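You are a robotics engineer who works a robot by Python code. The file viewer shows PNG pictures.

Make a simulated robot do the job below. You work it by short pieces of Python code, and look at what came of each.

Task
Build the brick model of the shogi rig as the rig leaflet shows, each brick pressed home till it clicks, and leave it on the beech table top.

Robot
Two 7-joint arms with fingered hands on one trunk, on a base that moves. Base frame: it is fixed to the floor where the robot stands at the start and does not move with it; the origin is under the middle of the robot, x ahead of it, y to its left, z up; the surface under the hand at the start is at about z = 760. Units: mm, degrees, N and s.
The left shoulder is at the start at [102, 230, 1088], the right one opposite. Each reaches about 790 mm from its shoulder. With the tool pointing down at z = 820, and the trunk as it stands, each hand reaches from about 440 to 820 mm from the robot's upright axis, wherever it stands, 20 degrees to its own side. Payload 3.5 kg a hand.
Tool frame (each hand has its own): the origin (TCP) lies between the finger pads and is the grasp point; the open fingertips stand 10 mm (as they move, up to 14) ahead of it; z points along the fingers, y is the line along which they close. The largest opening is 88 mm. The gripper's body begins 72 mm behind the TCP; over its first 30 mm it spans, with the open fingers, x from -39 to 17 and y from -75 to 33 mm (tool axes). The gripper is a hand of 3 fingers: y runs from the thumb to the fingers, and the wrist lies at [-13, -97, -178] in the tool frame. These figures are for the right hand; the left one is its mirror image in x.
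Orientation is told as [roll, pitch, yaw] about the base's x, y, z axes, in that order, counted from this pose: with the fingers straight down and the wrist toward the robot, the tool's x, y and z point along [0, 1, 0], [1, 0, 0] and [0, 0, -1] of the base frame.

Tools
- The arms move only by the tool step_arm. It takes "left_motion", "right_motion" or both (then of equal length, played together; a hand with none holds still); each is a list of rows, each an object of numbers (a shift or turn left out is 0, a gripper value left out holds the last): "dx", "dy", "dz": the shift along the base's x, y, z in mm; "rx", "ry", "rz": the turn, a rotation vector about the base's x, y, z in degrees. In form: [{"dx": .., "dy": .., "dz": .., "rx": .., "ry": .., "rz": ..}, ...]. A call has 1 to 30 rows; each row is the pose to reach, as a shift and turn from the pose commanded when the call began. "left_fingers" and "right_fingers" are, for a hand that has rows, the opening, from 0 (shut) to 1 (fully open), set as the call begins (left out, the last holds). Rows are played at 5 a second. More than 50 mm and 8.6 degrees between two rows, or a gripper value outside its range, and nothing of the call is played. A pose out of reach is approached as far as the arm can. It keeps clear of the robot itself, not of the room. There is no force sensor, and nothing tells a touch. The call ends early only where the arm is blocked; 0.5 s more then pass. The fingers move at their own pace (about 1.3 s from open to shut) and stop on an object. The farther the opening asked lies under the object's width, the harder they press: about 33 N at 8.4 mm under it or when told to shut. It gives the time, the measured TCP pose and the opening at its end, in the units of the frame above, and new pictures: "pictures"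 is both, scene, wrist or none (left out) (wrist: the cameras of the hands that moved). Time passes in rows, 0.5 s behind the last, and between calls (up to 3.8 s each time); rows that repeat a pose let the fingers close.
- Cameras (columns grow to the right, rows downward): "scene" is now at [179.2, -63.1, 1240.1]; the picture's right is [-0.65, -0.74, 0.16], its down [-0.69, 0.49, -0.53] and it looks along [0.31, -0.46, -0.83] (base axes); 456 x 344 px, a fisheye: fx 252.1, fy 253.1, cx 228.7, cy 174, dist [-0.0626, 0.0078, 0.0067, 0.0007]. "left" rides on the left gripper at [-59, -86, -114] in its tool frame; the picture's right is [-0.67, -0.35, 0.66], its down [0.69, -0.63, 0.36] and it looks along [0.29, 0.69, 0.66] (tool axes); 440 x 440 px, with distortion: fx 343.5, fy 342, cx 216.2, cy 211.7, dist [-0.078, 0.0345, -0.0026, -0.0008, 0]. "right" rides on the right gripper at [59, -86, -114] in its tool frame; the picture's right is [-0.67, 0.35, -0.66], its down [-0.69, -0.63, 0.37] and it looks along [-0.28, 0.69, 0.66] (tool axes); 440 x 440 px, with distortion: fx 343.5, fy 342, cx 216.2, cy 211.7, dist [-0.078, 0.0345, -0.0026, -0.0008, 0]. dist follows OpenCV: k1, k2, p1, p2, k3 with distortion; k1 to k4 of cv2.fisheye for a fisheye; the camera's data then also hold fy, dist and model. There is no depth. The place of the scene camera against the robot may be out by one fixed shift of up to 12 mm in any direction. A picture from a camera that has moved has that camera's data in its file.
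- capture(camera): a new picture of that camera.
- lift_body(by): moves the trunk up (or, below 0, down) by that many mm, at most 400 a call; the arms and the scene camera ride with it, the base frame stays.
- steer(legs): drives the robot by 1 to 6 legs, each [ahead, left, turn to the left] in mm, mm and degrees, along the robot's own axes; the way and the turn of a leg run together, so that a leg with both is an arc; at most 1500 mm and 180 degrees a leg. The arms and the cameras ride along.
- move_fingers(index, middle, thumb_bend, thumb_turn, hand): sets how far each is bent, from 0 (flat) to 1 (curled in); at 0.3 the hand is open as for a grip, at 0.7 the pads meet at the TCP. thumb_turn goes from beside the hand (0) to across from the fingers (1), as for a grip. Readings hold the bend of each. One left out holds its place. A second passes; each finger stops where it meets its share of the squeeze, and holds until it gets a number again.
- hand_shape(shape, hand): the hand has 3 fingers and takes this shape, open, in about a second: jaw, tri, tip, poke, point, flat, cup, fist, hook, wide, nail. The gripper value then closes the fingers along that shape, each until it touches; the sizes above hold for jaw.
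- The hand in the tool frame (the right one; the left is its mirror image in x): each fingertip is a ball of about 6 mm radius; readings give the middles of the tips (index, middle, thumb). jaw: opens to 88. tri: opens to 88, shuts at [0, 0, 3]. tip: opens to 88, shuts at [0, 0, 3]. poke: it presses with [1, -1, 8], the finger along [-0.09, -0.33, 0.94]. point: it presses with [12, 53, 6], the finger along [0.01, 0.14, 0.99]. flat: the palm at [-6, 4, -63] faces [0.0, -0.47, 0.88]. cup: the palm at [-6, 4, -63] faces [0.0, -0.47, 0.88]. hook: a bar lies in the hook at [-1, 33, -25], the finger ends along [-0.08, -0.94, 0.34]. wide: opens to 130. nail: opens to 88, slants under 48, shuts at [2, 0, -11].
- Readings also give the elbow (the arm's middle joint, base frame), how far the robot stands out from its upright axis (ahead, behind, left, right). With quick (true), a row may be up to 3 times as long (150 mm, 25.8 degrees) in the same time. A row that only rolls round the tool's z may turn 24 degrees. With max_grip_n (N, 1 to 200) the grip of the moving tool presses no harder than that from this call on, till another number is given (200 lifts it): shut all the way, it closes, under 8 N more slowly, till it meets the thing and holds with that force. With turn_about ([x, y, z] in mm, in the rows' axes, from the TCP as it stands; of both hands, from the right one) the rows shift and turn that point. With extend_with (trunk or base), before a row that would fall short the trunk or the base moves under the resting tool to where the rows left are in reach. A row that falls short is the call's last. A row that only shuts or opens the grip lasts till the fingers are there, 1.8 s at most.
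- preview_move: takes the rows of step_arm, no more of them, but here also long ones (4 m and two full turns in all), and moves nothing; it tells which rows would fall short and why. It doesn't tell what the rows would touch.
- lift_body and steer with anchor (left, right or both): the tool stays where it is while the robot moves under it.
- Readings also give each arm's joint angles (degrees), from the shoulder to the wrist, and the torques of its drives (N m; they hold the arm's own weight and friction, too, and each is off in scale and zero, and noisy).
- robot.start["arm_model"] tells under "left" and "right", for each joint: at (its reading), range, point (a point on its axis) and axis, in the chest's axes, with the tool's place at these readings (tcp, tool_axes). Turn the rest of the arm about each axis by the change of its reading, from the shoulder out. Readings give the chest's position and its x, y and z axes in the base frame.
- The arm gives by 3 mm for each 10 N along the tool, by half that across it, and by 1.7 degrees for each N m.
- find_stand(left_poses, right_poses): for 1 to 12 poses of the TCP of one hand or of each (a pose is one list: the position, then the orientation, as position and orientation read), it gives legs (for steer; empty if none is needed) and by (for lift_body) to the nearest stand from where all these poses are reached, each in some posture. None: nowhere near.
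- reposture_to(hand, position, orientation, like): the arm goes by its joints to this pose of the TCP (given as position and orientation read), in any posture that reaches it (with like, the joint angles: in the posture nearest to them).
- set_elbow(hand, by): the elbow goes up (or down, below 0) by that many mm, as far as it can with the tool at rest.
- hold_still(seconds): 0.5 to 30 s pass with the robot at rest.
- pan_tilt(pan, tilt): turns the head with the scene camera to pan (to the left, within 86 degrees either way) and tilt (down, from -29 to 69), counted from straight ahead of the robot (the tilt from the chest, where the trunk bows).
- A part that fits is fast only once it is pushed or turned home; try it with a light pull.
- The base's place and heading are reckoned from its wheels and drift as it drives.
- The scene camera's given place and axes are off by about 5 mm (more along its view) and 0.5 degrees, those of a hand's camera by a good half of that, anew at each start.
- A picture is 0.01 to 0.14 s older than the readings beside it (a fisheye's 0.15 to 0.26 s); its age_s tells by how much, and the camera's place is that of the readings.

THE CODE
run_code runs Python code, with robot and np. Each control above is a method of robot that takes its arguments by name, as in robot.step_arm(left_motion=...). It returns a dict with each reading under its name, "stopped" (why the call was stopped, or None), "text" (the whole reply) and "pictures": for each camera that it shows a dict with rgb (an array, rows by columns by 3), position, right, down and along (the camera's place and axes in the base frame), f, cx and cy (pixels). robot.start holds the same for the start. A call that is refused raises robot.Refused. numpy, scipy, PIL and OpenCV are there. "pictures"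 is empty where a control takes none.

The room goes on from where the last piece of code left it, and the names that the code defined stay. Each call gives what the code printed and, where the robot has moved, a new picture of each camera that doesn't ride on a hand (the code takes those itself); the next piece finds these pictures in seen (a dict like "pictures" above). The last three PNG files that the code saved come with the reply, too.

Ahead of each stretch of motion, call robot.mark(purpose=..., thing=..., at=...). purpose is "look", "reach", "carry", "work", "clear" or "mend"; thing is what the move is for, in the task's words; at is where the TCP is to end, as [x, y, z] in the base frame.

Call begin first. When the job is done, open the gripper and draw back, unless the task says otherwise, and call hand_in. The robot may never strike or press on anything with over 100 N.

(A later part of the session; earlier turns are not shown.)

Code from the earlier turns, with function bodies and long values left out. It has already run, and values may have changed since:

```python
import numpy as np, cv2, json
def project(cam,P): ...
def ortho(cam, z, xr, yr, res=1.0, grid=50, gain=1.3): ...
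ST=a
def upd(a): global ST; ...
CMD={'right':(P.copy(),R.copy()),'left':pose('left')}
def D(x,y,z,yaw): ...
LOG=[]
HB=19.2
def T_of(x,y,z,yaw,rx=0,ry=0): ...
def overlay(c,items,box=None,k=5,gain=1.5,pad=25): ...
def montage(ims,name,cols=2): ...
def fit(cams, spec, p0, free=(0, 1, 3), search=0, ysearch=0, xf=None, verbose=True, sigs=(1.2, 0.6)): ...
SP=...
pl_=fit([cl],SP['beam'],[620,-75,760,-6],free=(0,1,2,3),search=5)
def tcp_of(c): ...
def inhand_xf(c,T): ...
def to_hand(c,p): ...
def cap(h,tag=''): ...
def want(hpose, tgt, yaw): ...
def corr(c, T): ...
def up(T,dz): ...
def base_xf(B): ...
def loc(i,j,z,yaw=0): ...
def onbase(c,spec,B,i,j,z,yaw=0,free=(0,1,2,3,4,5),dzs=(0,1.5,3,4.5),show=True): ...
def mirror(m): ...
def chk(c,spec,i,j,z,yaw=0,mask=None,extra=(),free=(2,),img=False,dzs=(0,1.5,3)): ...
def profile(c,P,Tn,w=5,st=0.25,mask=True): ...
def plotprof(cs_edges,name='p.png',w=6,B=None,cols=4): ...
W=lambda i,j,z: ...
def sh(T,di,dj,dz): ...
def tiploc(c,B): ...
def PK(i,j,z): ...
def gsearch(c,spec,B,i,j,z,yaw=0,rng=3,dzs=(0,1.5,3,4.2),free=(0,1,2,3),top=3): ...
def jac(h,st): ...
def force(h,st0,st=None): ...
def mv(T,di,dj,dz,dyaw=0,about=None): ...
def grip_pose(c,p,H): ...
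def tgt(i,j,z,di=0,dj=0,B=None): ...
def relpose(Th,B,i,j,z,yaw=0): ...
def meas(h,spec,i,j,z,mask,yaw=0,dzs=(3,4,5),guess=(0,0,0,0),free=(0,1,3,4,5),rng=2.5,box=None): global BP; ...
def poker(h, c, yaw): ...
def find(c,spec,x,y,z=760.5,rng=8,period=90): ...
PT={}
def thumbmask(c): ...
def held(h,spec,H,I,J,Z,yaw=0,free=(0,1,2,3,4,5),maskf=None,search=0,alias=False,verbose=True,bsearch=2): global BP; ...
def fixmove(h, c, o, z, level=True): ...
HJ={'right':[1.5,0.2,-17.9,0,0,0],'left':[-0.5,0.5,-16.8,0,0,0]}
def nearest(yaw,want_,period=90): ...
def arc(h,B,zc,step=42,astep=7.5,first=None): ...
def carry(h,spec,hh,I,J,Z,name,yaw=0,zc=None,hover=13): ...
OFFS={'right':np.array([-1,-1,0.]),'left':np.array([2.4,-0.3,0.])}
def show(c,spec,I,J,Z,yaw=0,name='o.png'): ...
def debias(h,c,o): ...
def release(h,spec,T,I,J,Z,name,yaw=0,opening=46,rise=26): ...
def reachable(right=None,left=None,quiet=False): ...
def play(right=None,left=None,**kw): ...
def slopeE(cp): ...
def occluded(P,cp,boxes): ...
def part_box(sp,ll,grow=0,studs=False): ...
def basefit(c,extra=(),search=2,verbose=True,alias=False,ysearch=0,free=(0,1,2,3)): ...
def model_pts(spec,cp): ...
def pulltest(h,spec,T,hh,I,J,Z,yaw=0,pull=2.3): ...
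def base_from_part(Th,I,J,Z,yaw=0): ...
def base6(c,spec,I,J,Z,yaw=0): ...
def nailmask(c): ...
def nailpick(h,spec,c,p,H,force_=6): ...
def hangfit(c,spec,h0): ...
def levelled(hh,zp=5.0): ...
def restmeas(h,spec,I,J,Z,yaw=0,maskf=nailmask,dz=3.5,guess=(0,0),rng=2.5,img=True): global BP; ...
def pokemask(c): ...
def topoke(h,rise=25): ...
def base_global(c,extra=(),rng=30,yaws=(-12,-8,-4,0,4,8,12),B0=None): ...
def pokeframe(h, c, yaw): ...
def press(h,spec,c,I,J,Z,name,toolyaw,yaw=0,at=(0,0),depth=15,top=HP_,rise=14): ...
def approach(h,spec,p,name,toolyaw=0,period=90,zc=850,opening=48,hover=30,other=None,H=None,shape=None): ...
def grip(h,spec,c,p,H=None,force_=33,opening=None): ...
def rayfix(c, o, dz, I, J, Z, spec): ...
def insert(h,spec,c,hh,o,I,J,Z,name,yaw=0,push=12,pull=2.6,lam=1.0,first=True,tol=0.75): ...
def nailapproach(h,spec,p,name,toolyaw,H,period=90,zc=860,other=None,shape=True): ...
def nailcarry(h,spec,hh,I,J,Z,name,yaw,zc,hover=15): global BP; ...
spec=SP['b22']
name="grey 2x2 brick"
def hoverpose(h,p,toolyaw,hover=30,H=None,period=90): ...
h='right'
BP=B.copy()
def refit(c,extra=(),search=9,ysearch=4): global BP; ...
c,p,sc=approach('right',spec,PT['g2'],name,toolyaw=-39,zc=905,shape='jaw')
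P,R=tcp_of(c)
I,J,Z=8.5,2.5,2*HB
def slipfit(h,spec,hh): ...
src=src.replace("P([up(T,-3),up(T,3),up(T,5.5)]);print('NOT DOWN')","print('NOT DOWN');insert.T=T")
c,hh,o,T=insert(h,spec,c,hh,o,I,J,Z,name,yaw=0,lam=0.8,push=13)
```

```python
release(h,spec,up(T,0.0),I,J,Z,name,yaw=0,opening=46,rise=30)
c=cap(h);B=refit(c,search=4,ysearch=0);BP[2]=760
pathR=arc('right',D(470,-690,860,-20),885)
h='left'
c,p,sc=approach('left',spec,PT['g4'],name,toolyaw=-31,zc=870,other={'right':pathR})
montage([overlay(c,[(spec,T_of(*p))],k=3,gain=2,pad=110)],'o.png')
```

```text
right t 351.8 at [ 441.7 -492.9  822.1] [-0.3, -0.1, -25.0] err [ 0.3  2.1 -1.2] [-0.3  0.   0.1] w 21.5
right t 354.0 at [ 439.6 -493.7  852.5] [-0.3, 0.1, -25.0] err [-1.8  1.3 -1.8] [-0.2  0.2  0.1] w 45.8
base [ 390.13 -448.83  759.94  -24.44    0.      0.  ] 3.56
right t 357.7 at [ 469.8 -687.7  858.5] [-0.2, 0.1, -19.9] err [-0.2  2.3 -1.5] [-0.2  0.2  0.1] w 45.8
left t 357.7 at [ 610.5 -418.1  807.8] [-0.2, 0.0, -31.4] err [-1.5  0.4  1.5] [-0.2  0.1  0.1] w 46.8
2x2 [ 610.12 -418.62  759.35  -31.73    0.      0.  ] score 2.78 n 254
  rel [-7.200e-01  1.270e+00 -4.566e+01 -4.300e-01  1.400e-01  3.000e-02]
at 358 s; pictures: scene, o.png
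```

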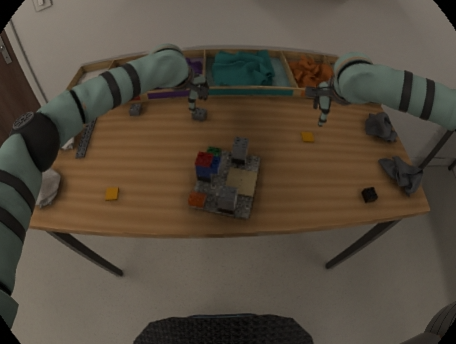

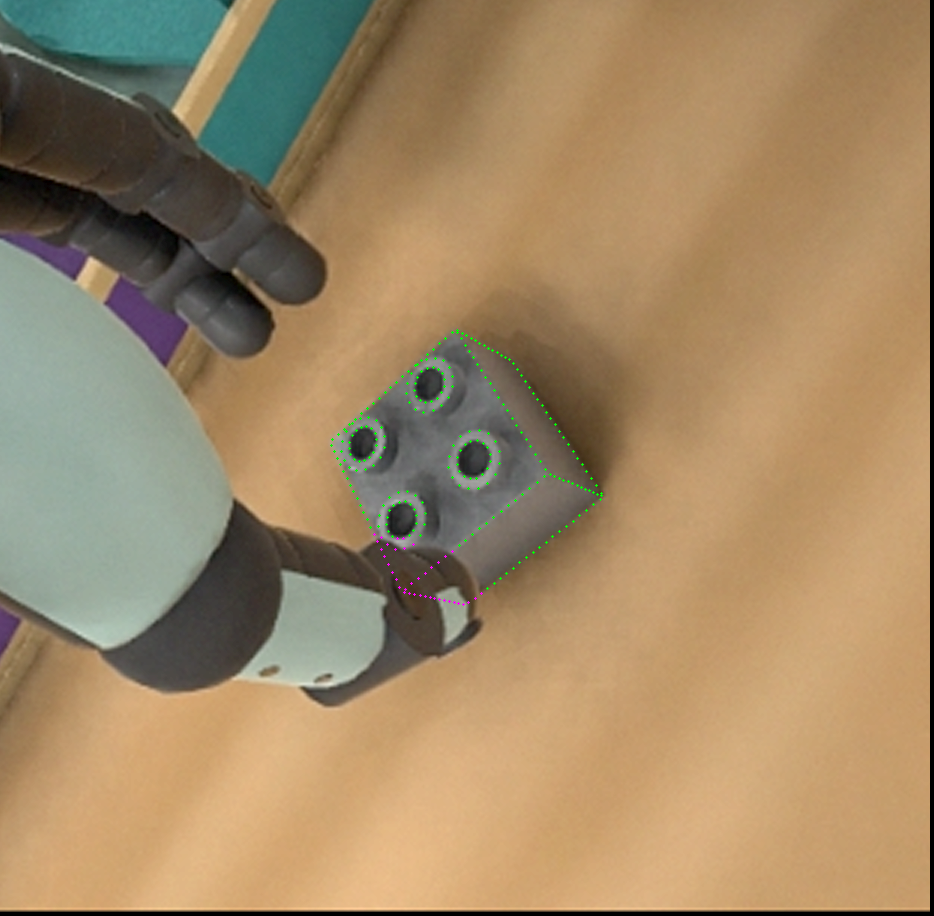

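```python
I,J,Z=8.5,2.5,3*HB
c,hh=grip(h,spec,c,p);hh[3]=-0.7
c,hh,o=carry(h,spec,hh,I,J,Z,name,yaw=0,zc=900)
show(c,spec,I,J,Z,0)
```

```text
left t 358.9 at [ 610.4 -417.4  777.4] [-0.2, 0.1, -31.9] err [-1.4  0.6  0.5] [-0.3  0.2  0.1] w 46.8
left t 360.4 at [ 610.3 -417.5  777.4] [-0.2, 0.1, -31.9] err [-1.5  0.5  0.5] [-0.3  0.2  0.1] w 22.7
2x2 [ -1.86  -1.06 -15.7    0.14   0.     0.  ] score 3.14 n 204
left t 363.3 at [ 446.5 -489.9  855.4] [-0.2, 0.3, -23.9] err [0.2 0.1 2.7] [-0.1  0.4 -0.2] w 20.7
base [ 390.25 -448.17  760.63  -24.89    0.      0.  ] 3.87
  in hand [ -2.55  -1.14 -15.85   0.75   0.42   0.11] 3.58 | off [ 3.17  0.74 12.68  1.79  0.34  0.28]
at 363 s; pictures: scene, o.png
```

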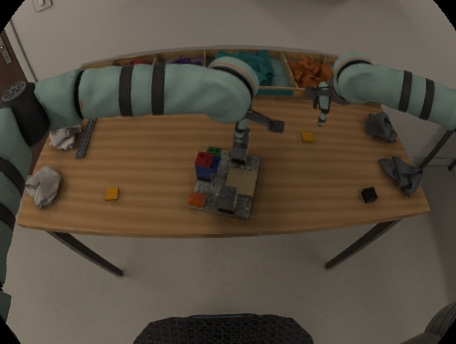

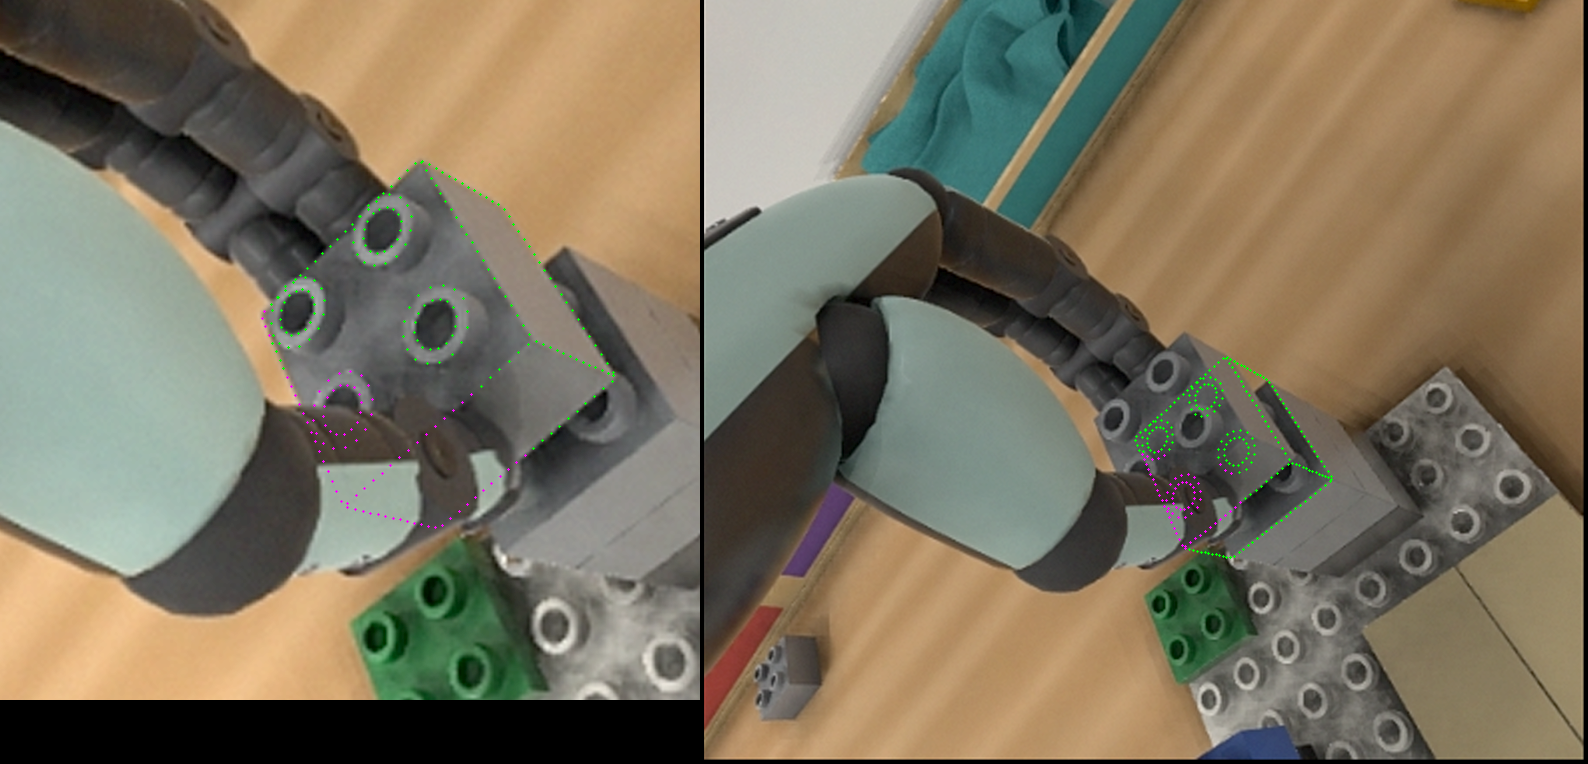

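```python
c,hh,o,T=insert(h,spec,c,hh,o,I,J,Z,name,yaw=0,lam=0.6,push=12)
show(c,spec,I,J,Z,0)
```

```text
left t 364.2 at [ 443.1 -487.3  845.5] [-0.1, -0.1, -25.7] err [-0.5  2.   0.6] [-0.1 -0.  -0.2] w 20.7
  in hand [ -2.59  -1.13 -15.79   0.58   0.49   0.15] 3.70 | off [-1.08  1.02  4.95 -0.15  0.57  0.08]
   true off [-1.53  0.73  5.55 -0.15  0.57  0.08]
left t 365.0 at [ 441.8 -488.3  843.3] [-0.1, -0.1, -25.7] err [-2.9  2.3  2.4] [-0.1 -0.  -0.3] w 20.7
  in hand [ -2.64  -1.31 -15.38   0.7   -0.18   0.23] 3.63 | off [ 0.42  0.53  2.87  0.07 -0.24 -0.01]
   at rest [-0.05  0.23  3.5   0.07 -0.24 -0.01] F [ 0.6 -1.4 -5.3]
left t 365.9 at [ 442.9 -490.2  839.1] [-0.2, -0.3, -25.7] err [-1.8  0.4 11.7] [-0.3 -0.2 -0.3] w 21.0
  in hand [ -1.78  -0.64 -14.8    0.59   0.34   0.09] 3.03 | off [ 1.52  1.   -1.32  0.03  0.28 -0.34]
   pressed dz 0.32 F [  1.1  -2.9 -24. ]
left t 366.9 at [ 444.5 -488.6  844.4] [0.0, -0.1, -25.6] err [-0.2  2.   2.4] [-0.  -0.1 -0.2] w 20.2
   base6 [ 3.8845e+02 -4.4810e+02  7.6222e+02 -2.4860e+01 -6.2000e-01 -1.9000e-01] 3.87
   pulled dz -0.07 tool rose 5.3
at 367 s; pictures: scene, o.png
```

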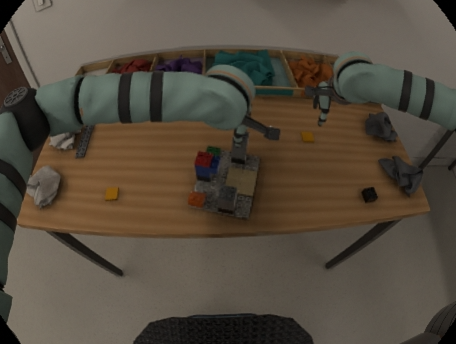

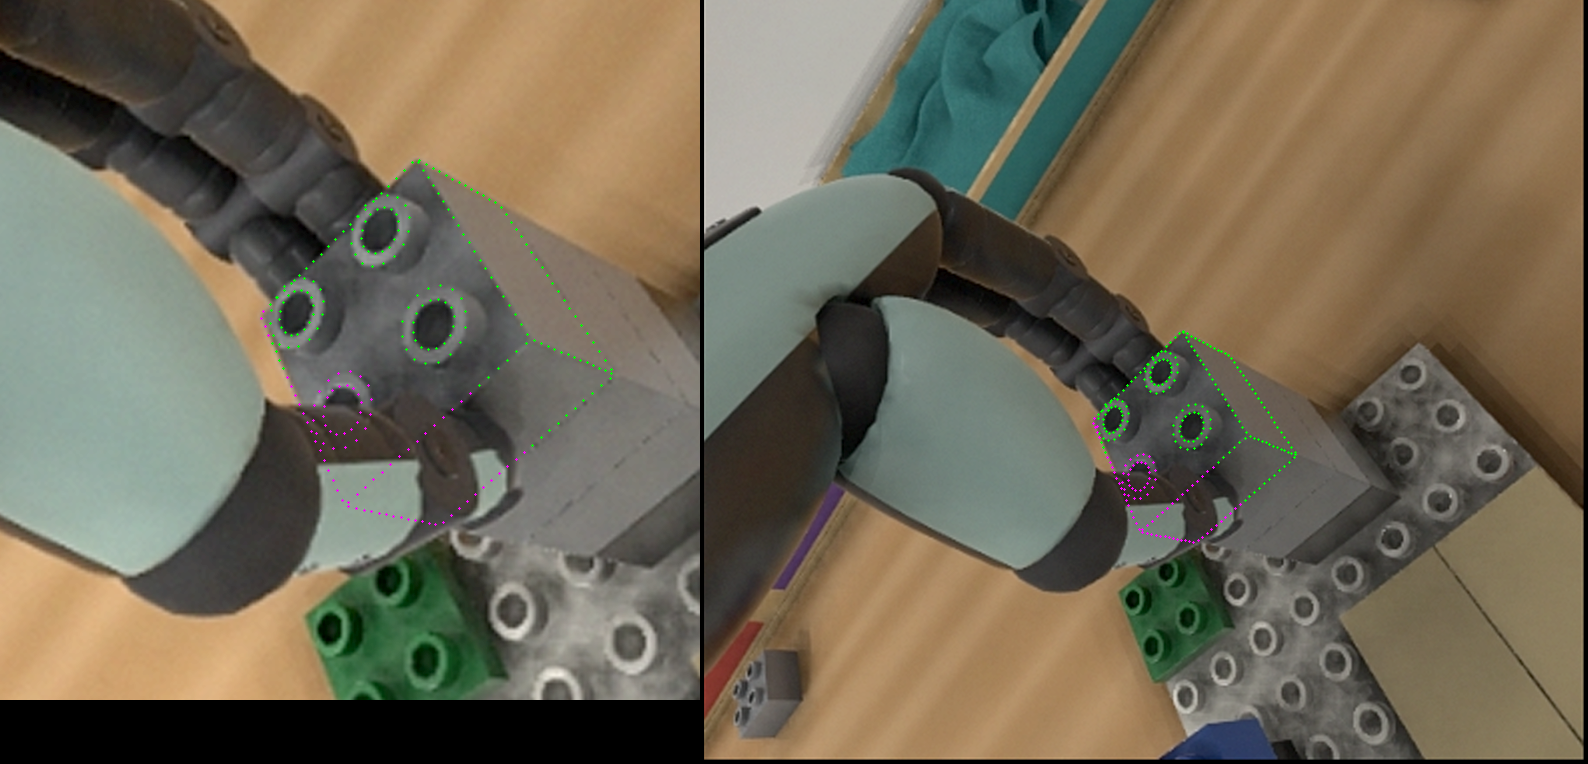

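```python
release(h,spec,up(T,-0.3),I,J,Z,name,yaw=0,opening=46,rise=32)
c=cap(h);B=refit(c,search=4,ysearch=0);BP[2]=760
nc=tgt(0.5,2.5,0);fc=tgt(8.5,2.5,0);mc=tgt(4.5,2.5,0);yw=BP[3]
G5=[678,-234,776,0,0,-104.5];G5h=[678,-234,825,0,0,-104.5];BM=[620,-75,757,0,0,-96.5];BMh=[620,-75,815,0,0,-96.5]
site=[[nc[0],nc[1],841,0,0,yw-90],[mc[0],mc[1],845,0,0,yw-90],[fc[0],fc[1],880,0,0,yw-90]]
print(robot.find_stand(left_poses=[G5,G5h])['text'])
print(robot.find_stand(left_poses=[BM,BMh])['text'])
print(robot.find_stand(left_poses=[G5,G5h,BM,BMh]+site)['text'])
print(robot.find_stand(left_poses=[G5,G5h,BM,BMh]+site,right_poses=[[288,-785,776,0,0,0],[482,-687,757,0,0,-10],[mc[0],mc[1],870,0,0,yw],[fc[0],fc[1],860,0,0,yw]])['text'])
print(ST['text'])
```

```text
left t 367.6 at [ 443.4 -489.1  840.9] [0.0, -0.1, -25.7] err [-1.3  1.5  2.8] [-0.  -0.1 -0.3] w 20.2
left t 369.9 at [ 443.2 -489.3  871.2] [0.0, 0.0, -25.7] err [-1.5  1.3  0.1] [ 0.  -0.  -0.3] w 46.2
base [ 388.31 -448.73  760.86  -24.87    0.      0.  ] 3.63
legs: [[150.0, 75.0, 0.0]]
by: -100.0
legs: [[150.0, 75.0, 0.0]]
by: 0.0
legs: [[150.0, 75.0, 0.0]]
by: -100.0
legs: [[150.0, 75.0, 0.0], [0.0, 0.0, -15.0]]
by: 0.0
t: 369.9
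left_position: [443.2, -489.3, 871.2]
left_orientation: [0.0, 0.0, -25.7]
left_grip_width: 46.2
left_shape: jaw
left_bend: [0.49, 0.49, 0.49, 1.0]
left_fingertips: [[-5.3, 29.0, 2.4], [9.3, 29.1, 4.1], [0.1, -30.0, 3.0]]
left_joint angles: [103.7, 33.1, -81.8, 95.8, 80.1, -82.8, 100.8]
left_joint torques: [15.02, 4.69, 5.43, -1.31, -0.13, -0.07, 0.05]
left_elbow: [346.0, -148.3, 1094.2]
right_position: [471.5, -688.9, 859.1]
right_orientation: [-0.2, 0.1, -19.9]
right_grip_width: 45.8
right_shape: jaw
right_bend: [0.5, 0.49, 0.49, 1.0]
right_fingertips: [[6.9, 28.0, 2.8], [-8.4, 28.8, 3.5], [0.1, -30.6, 1.2]]
right_joint angles: [96.9, 70.4, -88.2, 102.5, 77.9, -71.8, 97.1]
right_joint torques: [12.3, 3.78, 5.8, -0.45, -0.09, 0.03, 0.02]
right_elbow: [149.0, -832.1, 1113.3]
left joints allow a turn about the tool's z of: [120.0, -80.0]
trunk travel left (down, up): [-150.0, 305.0]
robot x, y, heading: [-95.0, -341.2, -9.2]
stands out: [674.0, 237.0, 321.0, 516.0]
chest position: [-53.5, -353.5, 1067.9]
chest axes: [[0.9569, -0.1559, -0.2451], [0.161, 0.9869, 0.001], [0.2418, -0.0404, 0.9695]]
head pan, tilt: [-3.1, 42.1]
at 370 s; pictures: scene
```

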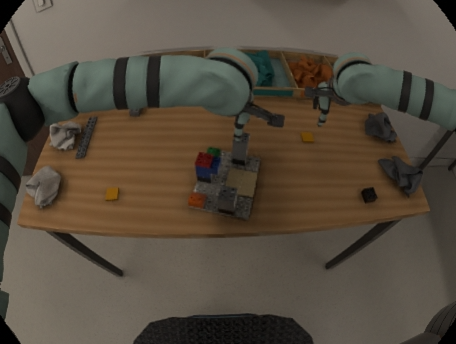

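```python
H5=np.array(HJ['left'],float);H5[0]+=12
c,p,sc=approach('left',spec,PT['g5'],name,toolyaw=-15,zc=895,H=H5,opening=62,hover=34)
montage([overlay(c,[(spec,T_of(*p))],k=3,gain=2,pad=110),ortho(c,760,(630,770),(-310,-170),res=0.16,grid=10)],'o.png')
P,R=tcp_of(c);print(P+c['tips']@R.T)
```

```text
left t 373.5 at [ 663.7 -229.8  809.9] [0.2, -0.1, -14.6] err [-2.8  1.1 -0.4] [ 0.2 -0.1 -0.1] w 62.6
2x2 [ 678.45 -232.77  760.43  -15.06    0.      0.  ] score 2.94 n 293
  rel [ 1.335e+01  1.060e+00 -4.870e+01 -5.600e-01 -3.700e-01  3.000e-02]
[[ 700.51908777 -244.20367074  806.00670464]
 [ 703.63409324 -230.95878619  805.59466793]
 [ 627.99363125 -220.69988108  806.00133247]]
at 373 s; pictures: scene, o.png
```

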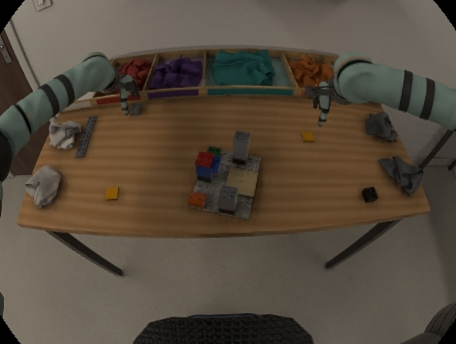

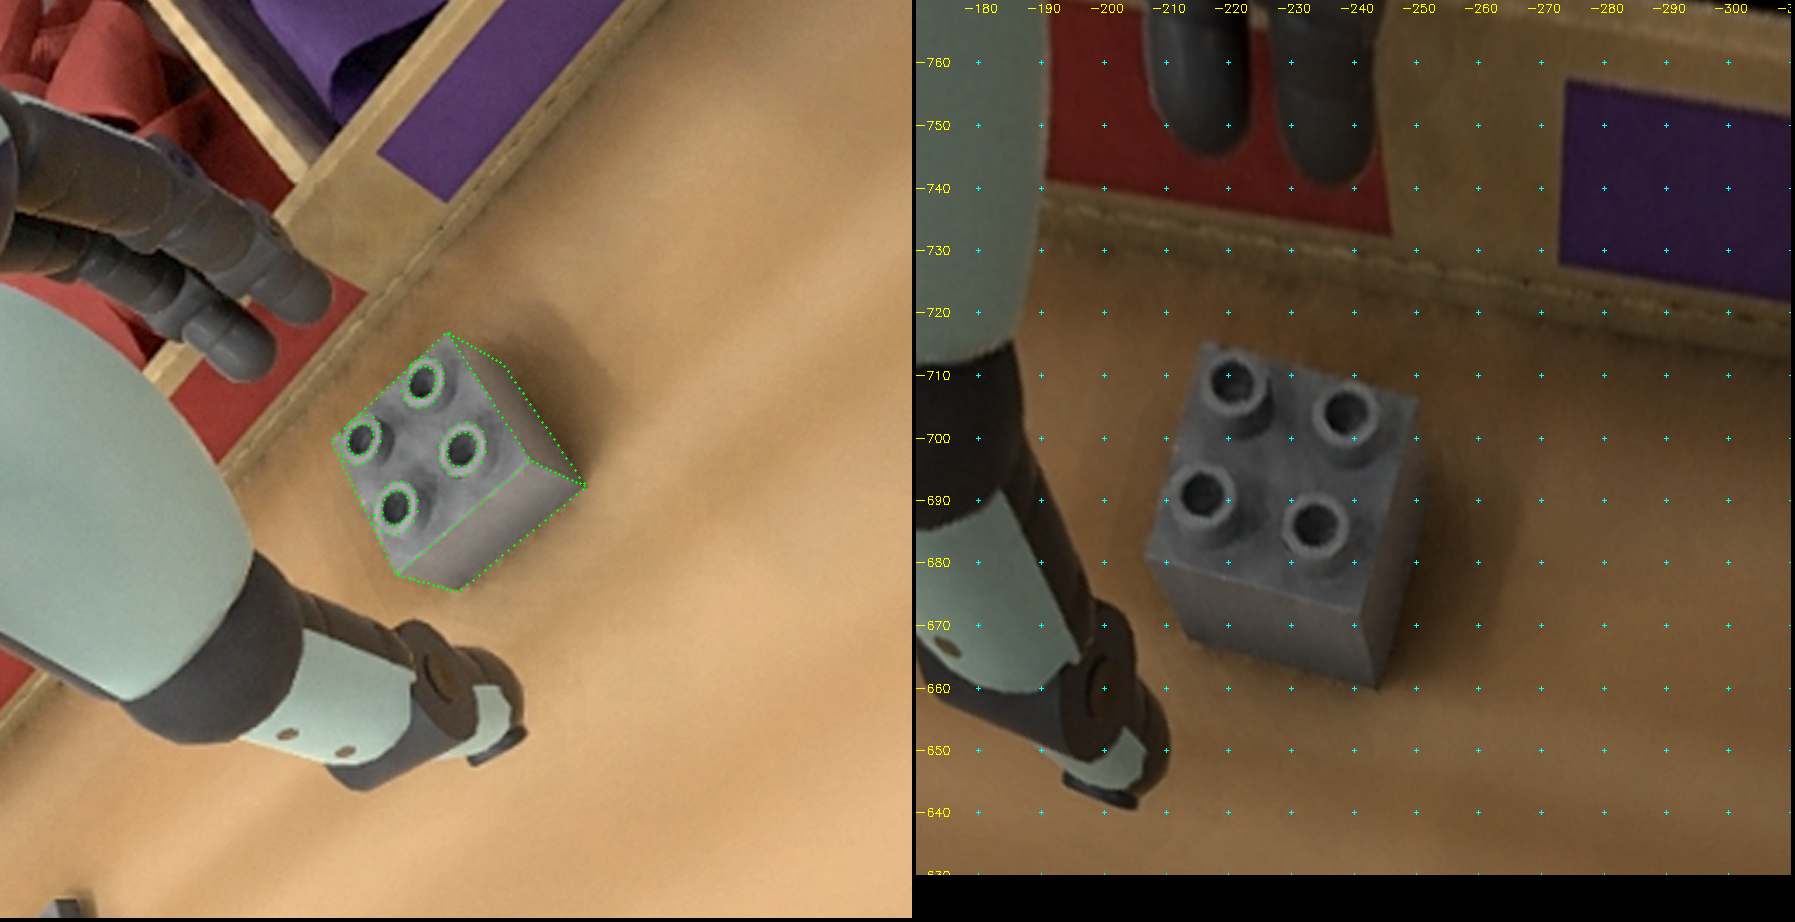

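```python
I,J,Z=0.5,2.5,3*HB
H5[0]=HJ['left'][0]+10.5
Tg=grip_pose(c,p,H5);d=CMD[h][0][2]-Tg[0][2]
play(left=[up(Tg,d*0.7),up(Tg,d*0.4),up(Tg,5),up(Tg,1),Tg])
play(left=[Tg]*2,lf=0,max_grip_n=33)
c=cap(h);c['mask']=thumbmask(c);hh=fit([c],spec,np.array(HJ['left'],float)+[2,0,0,0,0,0],free=(0,1,2,3),xf=inhand_xf,search=6,ysearch=4)
montage([overlay(c,[(spec,inhand_xf(c,T_of(*hh)))],k=3,gain=2,pad=110)],'o.png');print(ST['left_fingertips'])
```

```text
left t 374.7 at [ 668.3 -230.2  778.2] [-0.5, 0.0, -15.2] err [-1.4  0.9  0.3] [-0.1  0.  -0.2] w 62.6
left t 376.9 at [ 668.4 -230.2  778.4] [-0.5, 0.0, -15.2] err [-1.3  0.9  0.5] [-0.1  0.  -0.2] w 19.9
2x2 [ -4.24  -0.82 -16.26   3.21   0.     0.  ] score 2.85 n 209
[[-3.7, 15.7, 2.3], [9.1, 15.0, 3.6], [0.2, -21.6, 3.1]]
at 377 s; pictures: scene, o.png
```

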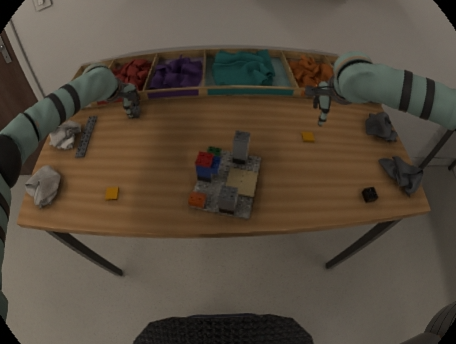

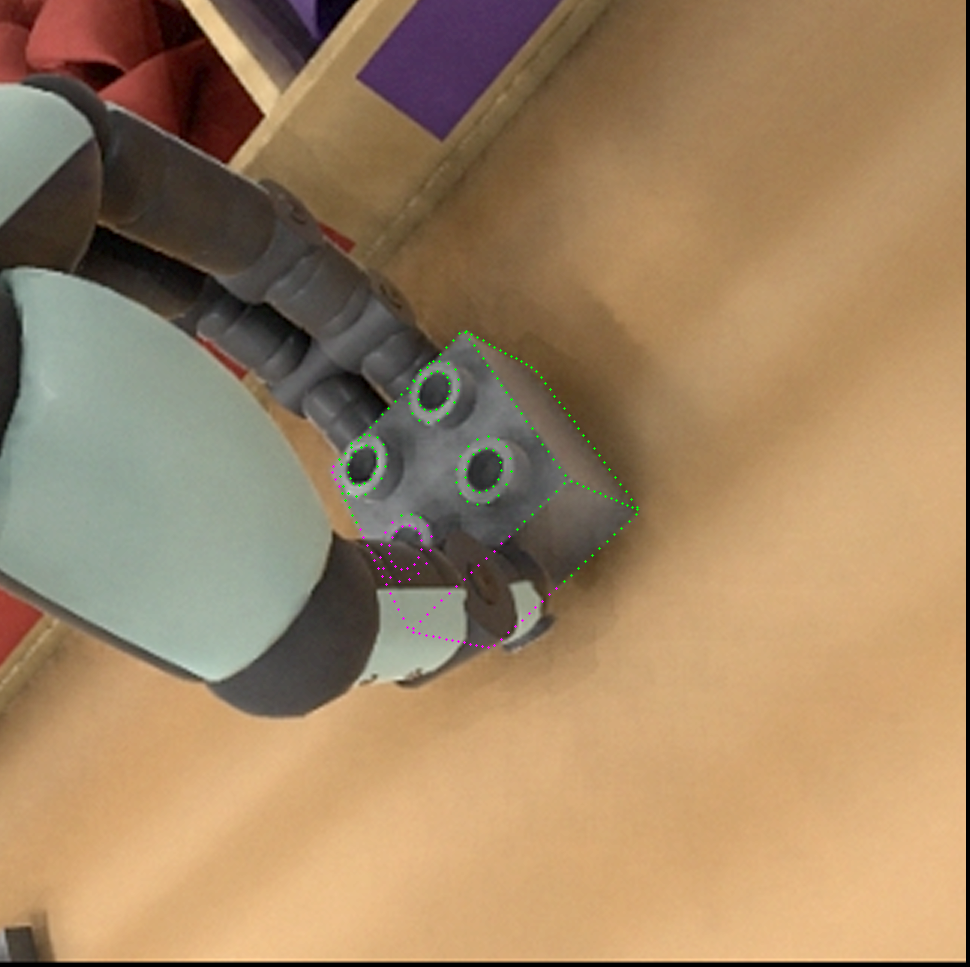

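```python
hh[3]=1.5
c,hh,o=carry(h,spec,hh,I,J,Z,name,yaw=0,zc=920)
show(c,spec,I,J,Z,0);print(ST['left_joint angles'])
```

```text
left t 381.3 at [ 327.2 -434.7  855.2] [-0.1, 0.0, -26.4] err [-2.9  3.1  1.9] [-0.1  0.  -0. ] w 19.1
base [ 389.7  -448.79  761.04  -24.96    0.      0.  ] 3.07
  in hand [ -4.27  -0.46 -16.18   2.69   1.73  -0.16] 3.43 | off [ 0.24  2.6  12.99  1.36  1.77 -0.25]
[104.5, 39.5, -86.0, 125.5, 79.4, -96.2, 127.6]
at 381 s; pictures: scene, o.png
```

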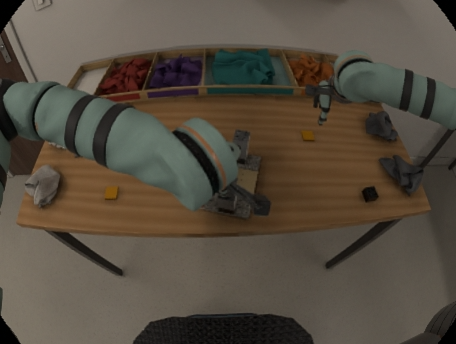

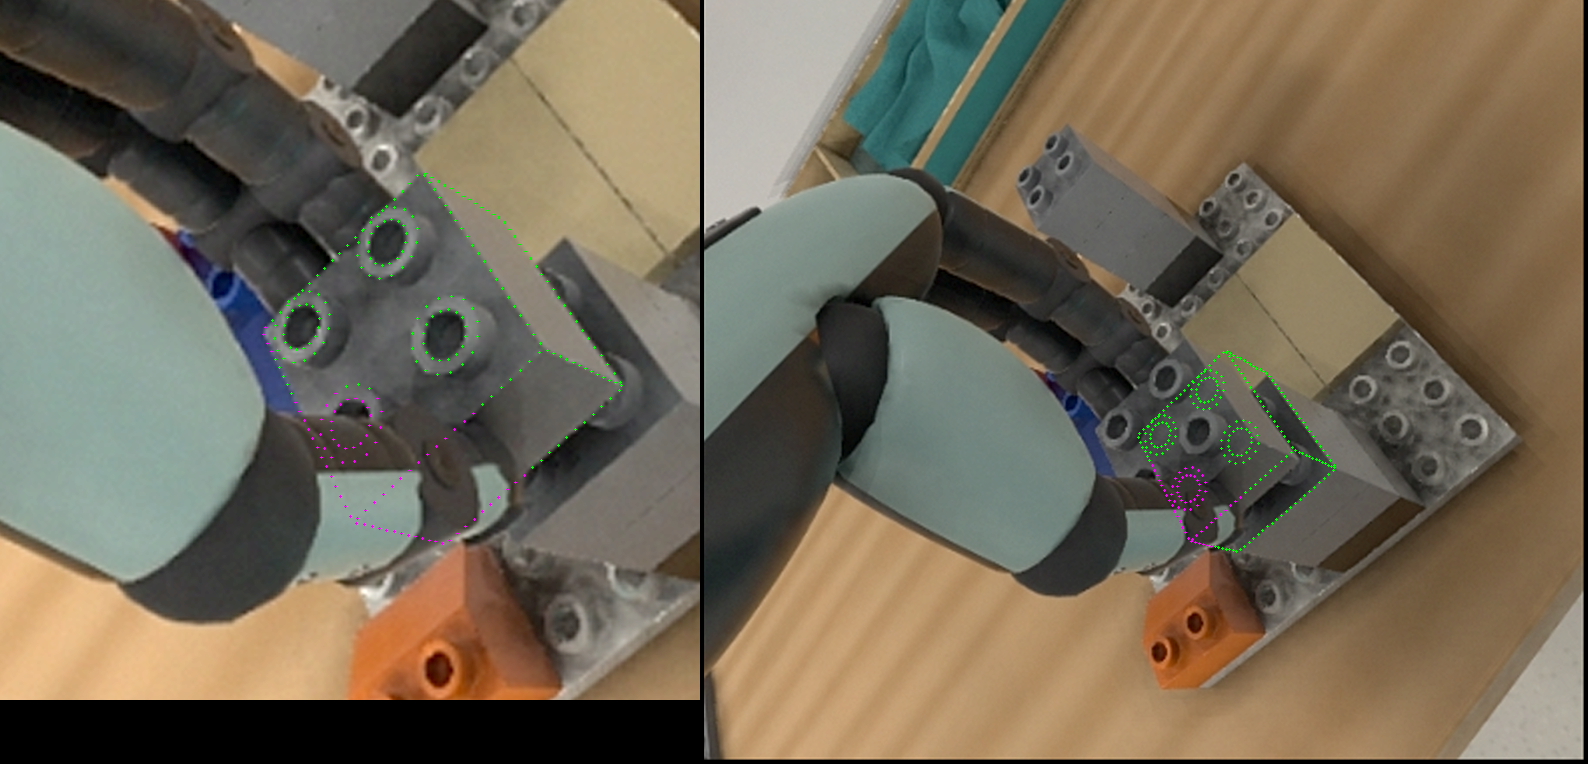

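```python
c,hh,o,T=insert(h,spec,c,hh,o,I,J,Z,name,yaw=0,lam=0.6,push=12)
show(c,spec,I,J,Z,0)
```

```text
left t 382.2 at [ 327.6 -437.8  846. ] [0.0, 0.2, -28.0] err [-1.6  2.2  0.8] [ 0.1  0.2 -0.3] w 19.1
  in hand [ -4.27  -0.25 -16.2    2.73   2.2    0.06] 3.21 | off [ 0.82 -0.43  3.81 -0.09  2.35  0.01]
   true off [ 0.38 -0.71  4.41 -0.09  2.35  0.01]
left t 383.1 at [ 326.9 -437.8  845.2] [-0.1, 0.2, -28.0] err [-2.3  1.4  2.9] [ 0.   0.2 -0.4] w 19.1
  in hand [-4.300e+00 -5.800e-01 -1.589e+01  3.100e+00  8.500e-01 -1.000e-02] 3.54 | off [0.34 0.5  3.04 0.13 0.91 0.11]
   at rest [0.   0.29 3.5  0.13 0.91 0.11] F [ 0.2  0.1 -3.9]
left t 384.1 at [ 326.  -436.7  838.7] [0.0, -0.3, -27.9] err [-3.2  2.5  9.9] [-0.1 -0.3 -0.3] w 19.1
  in hand [ -5.4   -0.97 -13.24   3.02  -0.47   0.8 ] 3.03 | off [-0.79 -0.4   0.85  0.07 -0.33  0.55]
   pressed dz 0.13 F [ -1.   -3.9 -27.2]
left t 385.2 at [ 326.9 -437.3  843.5] [0.1, 0.1, -27.9] err [-2.3  1.9  0.1] [ 0.1  0.  -0.3] w 18.8
   base6 [ 3.8624e+02 -4.4990e+02  7.6304e+02 -2.5010e+01  2.8000e-01  9.6000e-01] 3.24
   pulled dz -0.13 tool rose 4.8
at 385 s; pictures: scene, o.png
```

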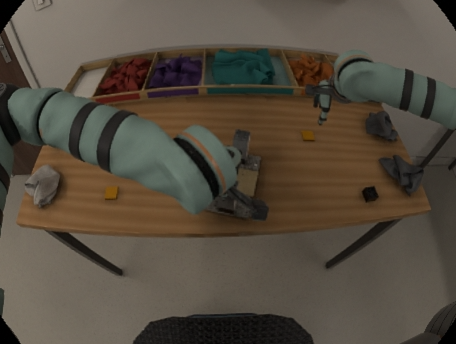

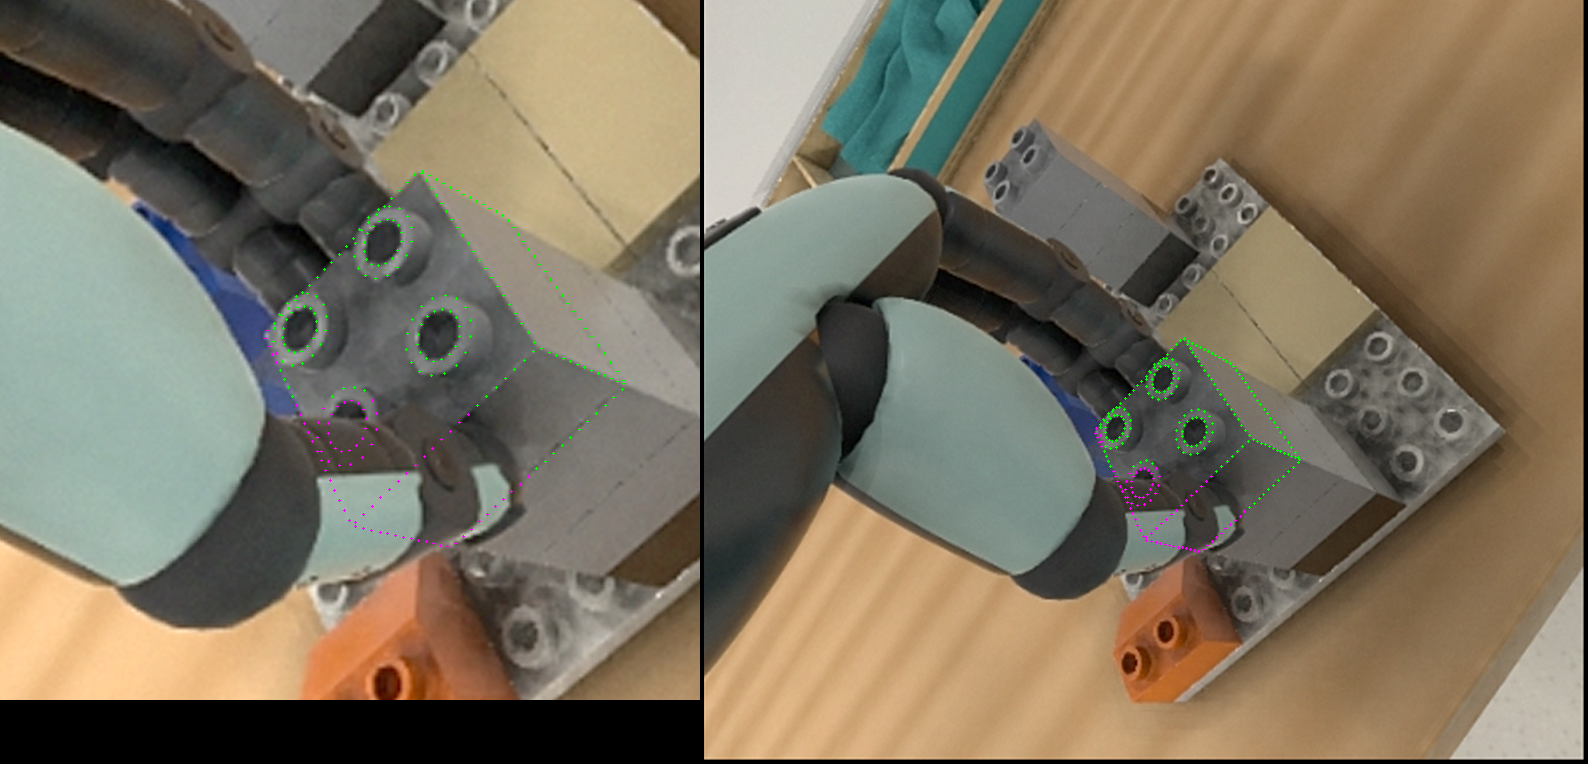

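```python
release(h,spec,up(T,-0.3),I,J,Z,name,yaw=0,opening=46,rise=34)
c=cap(h);B=refit(c,search=4,ysearch=0);BP[2]=760
cs=cap('scene')
cands=[]
for i,l in enumerate(LOG):
    if l['hand']=='left':
        P=np.array([[620,-50,765.]]);d=P[0]-l['position']
        if d@np.array(l['along'])>0.6*np.linalg.norm(d):
            uv=project(l,P)[0]
            if 20<uv[0]<420 and 20<uv[1]<420: cands.append((i,uv.round().tolist(),round(np.linalg.norm(d))))
print(cands)
montage([ortho(cs,763,(480,780),(-200,60),res=0.35,grid=20)],'o.png',cols=1)
print(SP['beam'].keys(),SP['beam']['nx'],SP['beam']['ny'],SP['tan']['nx'],SP['tan']['ny'])
```

```text
left t 385.7 at [ 328.1 -436.4  842.1] [0.0, 0.1, -27.9] err [-1.1  2.8  2.6] [ 0.   0.1 -0.3] w 18.8
left t 387.9 at [ 326.3 -438.9  876.2] [0.1, 0.1, -27.9] err [-2.9  0.3  1.7] [ 0.1  0.  -0.3] w 45.7
base [ 387.19 -450.35  760.49  -25.34    0.      0.  ] 3.12
[(2, [214.0, 321.0], 379), (3, [116.0, 282.0], 304), (4, [116.0, 282.0], 304), (6, [80.0, 273.0], 289), (7, [76.0, 272.0], 288), (8, [76.0, 272.0], 288), (9, [75.0, 272.0], 289), (10, [100.0, 278.0], 297), (11, [72.0, 273.0], 290), (12, [75.0, 271.0], 291), (13, [75.0, 271.0], 291), (14, [71.0, 256.0], 295), (15, [68.0, 251.0], 290), (16, [76.0, 250.0], 294), (17, [76.0, 251.0], 293), (18, [94.0, 256.0], 300), (19, [91.0, 251.0], 299), (20, [62.0, 244.0], 289), (21, [62.0, 244.0], 289), (22, [62.0, 244.0], 289), (23, [81.0, 251.0], 295), (65, [96.0, 409.0], 381), (112, [21.0, 375.0], 358)]
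dict_keys(['name', 'nx', 'ny', 'H']) 10 2 4 2
at 388 s; pictures: scene, o.png
```

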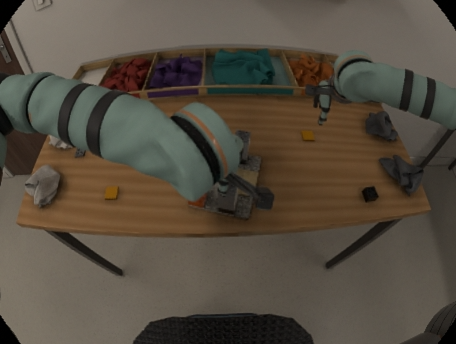

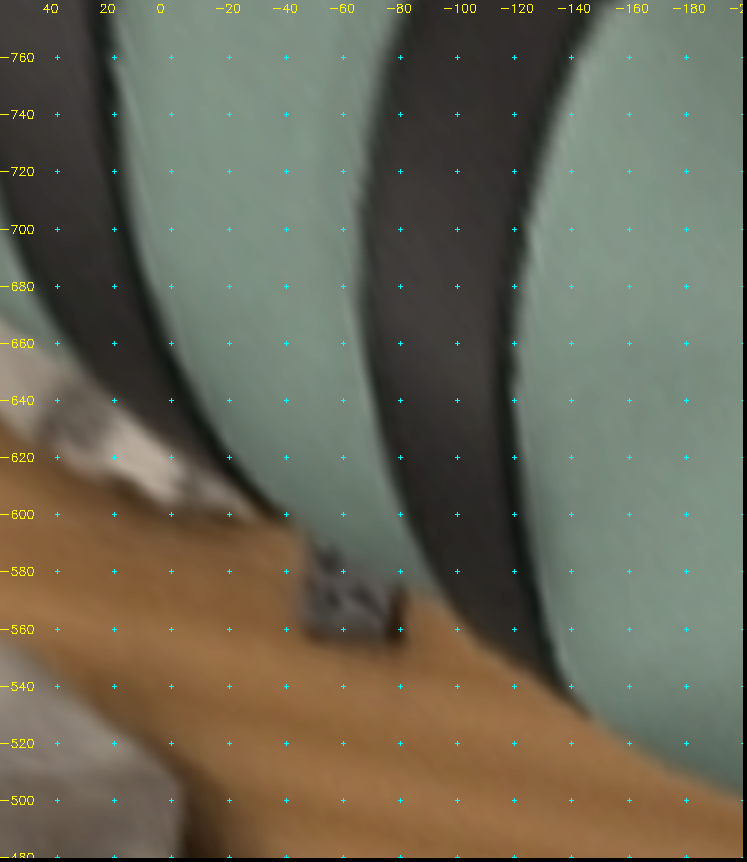

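```python
montage([ortho(LOG[2],762,(500,760),(-180,60),res=0.3,grid=20),ortho(LOG[3],762,(500,760),(-180,60),res=0.3,grid=20)],'o.png')
print(LOG[2]['position'],LOG[3]['position'])
```

```text
[ 366.   -77.1 1045.5] [359.2 -44.4 921.3]
at 388 s; pictures: o.png
```

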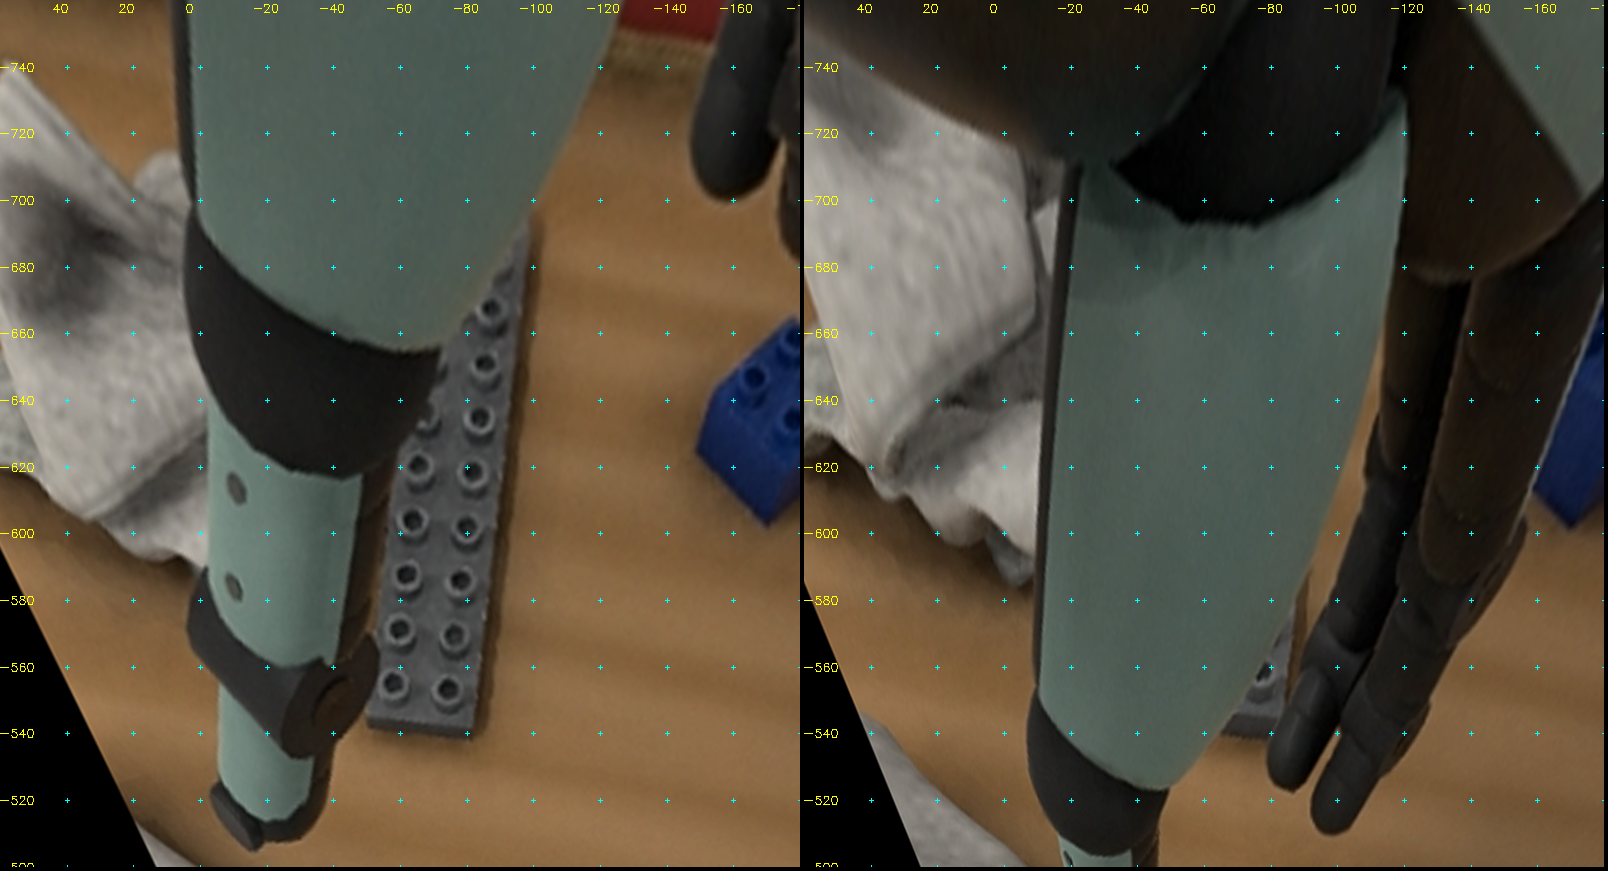

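```python
name="grey 2x10 plate"
robot.mark(purpose="reach",thing=name,at=[620,-75,757])
play(left=arc('left',D(530,-130,860,-96.5),930))
a=upd(robot.lift_body(by=-110,anchor='both'))
print(a['text'])
```

```text
left t 390.8 at [ 529.1 -125.8  862.4] [-0.2, -0.4, -96.2] err [-0.9  4.2  2.4] [-0.4  0.2  0.3] w 45.7
t: 393.1
left_position: [529.6, -126.6, 864.1]
left_orientation: [0.2, -0.1, -96.5]
left_grip_width: 45.7
left_shape: jaw
left_bend: [0.49, 0.49, 0.49, 1.0]
left_fingertips: [[-4.2, 29.4, 3.2], [8.8, 29.3, 4.3], [-0.5, -29.9, 1.9]]
left_joint angles: [97.8, 88.4, -55.1, 84.2, 163.3, -103.6, -30.7]
left_joint torques: [10.25, 5.64, 4.91, -1.75, 0.43, 0.33, 0.0]
left_elbow: [290.9, 86.4, 978.5]
right_position: [469.5, -686.9, 860.6]
right_orientation: [-0.2, 0.0, -19.9]
right_grip_width: 45.8
right_shape: jaw
right_bend: [0.5, 0.49, 0.49, 1.0]
right_fingertips: [[6.9, 28.0, 2.8], [-8.4, 28.8, 3.5], [0.1, -30.6, 1.2]]
right_joint angles: [123.3, 85.5, -80.9, 114.9, 101.5, -92.4, 98.5]
right_joint torques: [9.42, 1.06, 5.2, -1.35, -0.2, 0.15, 0.02]
right_elbow: [155.5, -856.9, 1029.3]
trunk travel left (down, up): [-40.0, 415.0]
robot x, y, heading: [-95.0, -341.2, -9.2]
stands out: [674.0, 248.0, 551.0, 535.0]
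chest position: [5.8, -360.7, 932.6]
chest axes: [[0.8855, -0.1446, -0.4416], [0.161, 0.9869, -0.0004], [0.4359, -0.0708, 0.8972]]
head pan, tilt: [-3.1, 42.1]
at 393 s; pictures: scene
```

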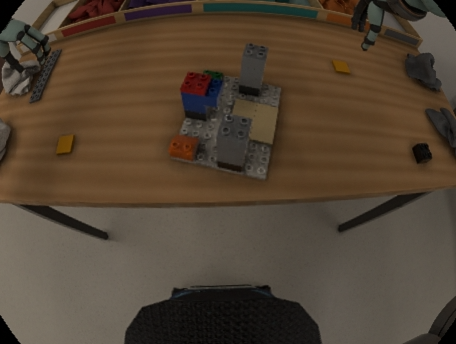

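```python
spec=SP['beam'];HBm=np.array([-1.2,-0.6,3.0,90,0,0.])
Tb=want(HBm,[pl_[0],pl_[1],760],pl_[3]);Tb=(Tb[0]+OFFS[h]*0.5,Tb[1])
mc=tgt(4.5,2.5,4*HB)
print(reachable(left=[up(Tb,45),Tb,up(Tb,60),D(530,-250,900,-105),D(mc[0],mc[1],880,BP[3]-90),D(mc[0],mc[1],843,BP[3]-90),D(*tgt(0.5,2.5,4*HB+15),BP[3]-90),D(*tgt(8.5,2.5,4*HB+15),BP[3]-90)]))
upd(robot.hand_shape(shape='nail',hand=h))
play(left=arc(h,up(Tb,45),860),lf=42/88)
c=cap(h);c['mask']=nailmask(c);p=fit([c],spec,pl_,free=(0,1,2,3),search=4,ysearch=0);print(to_hand(c,p).round(2))
montage([overlay(c,[(spec,T_of(*p))],box=(0,0,440,440),k=2.5,gain=1.8)],'o.png',cols=1)
```

```text
True
left t 396.5 at [622.7 -73.  802.3] [0.1, -0.1, -96.5] err [0.9 3.1 0.3] [-0.1 -0.1  0. ] w 41.9
beam [620.38 -74.59 759.91  -6.54   0.     0.  ] score 3.55 n 693
[  0.25  -0.75 -40.76  89.89  -0.23   0.15]
at 397 s; pictures: scene, o.png
```

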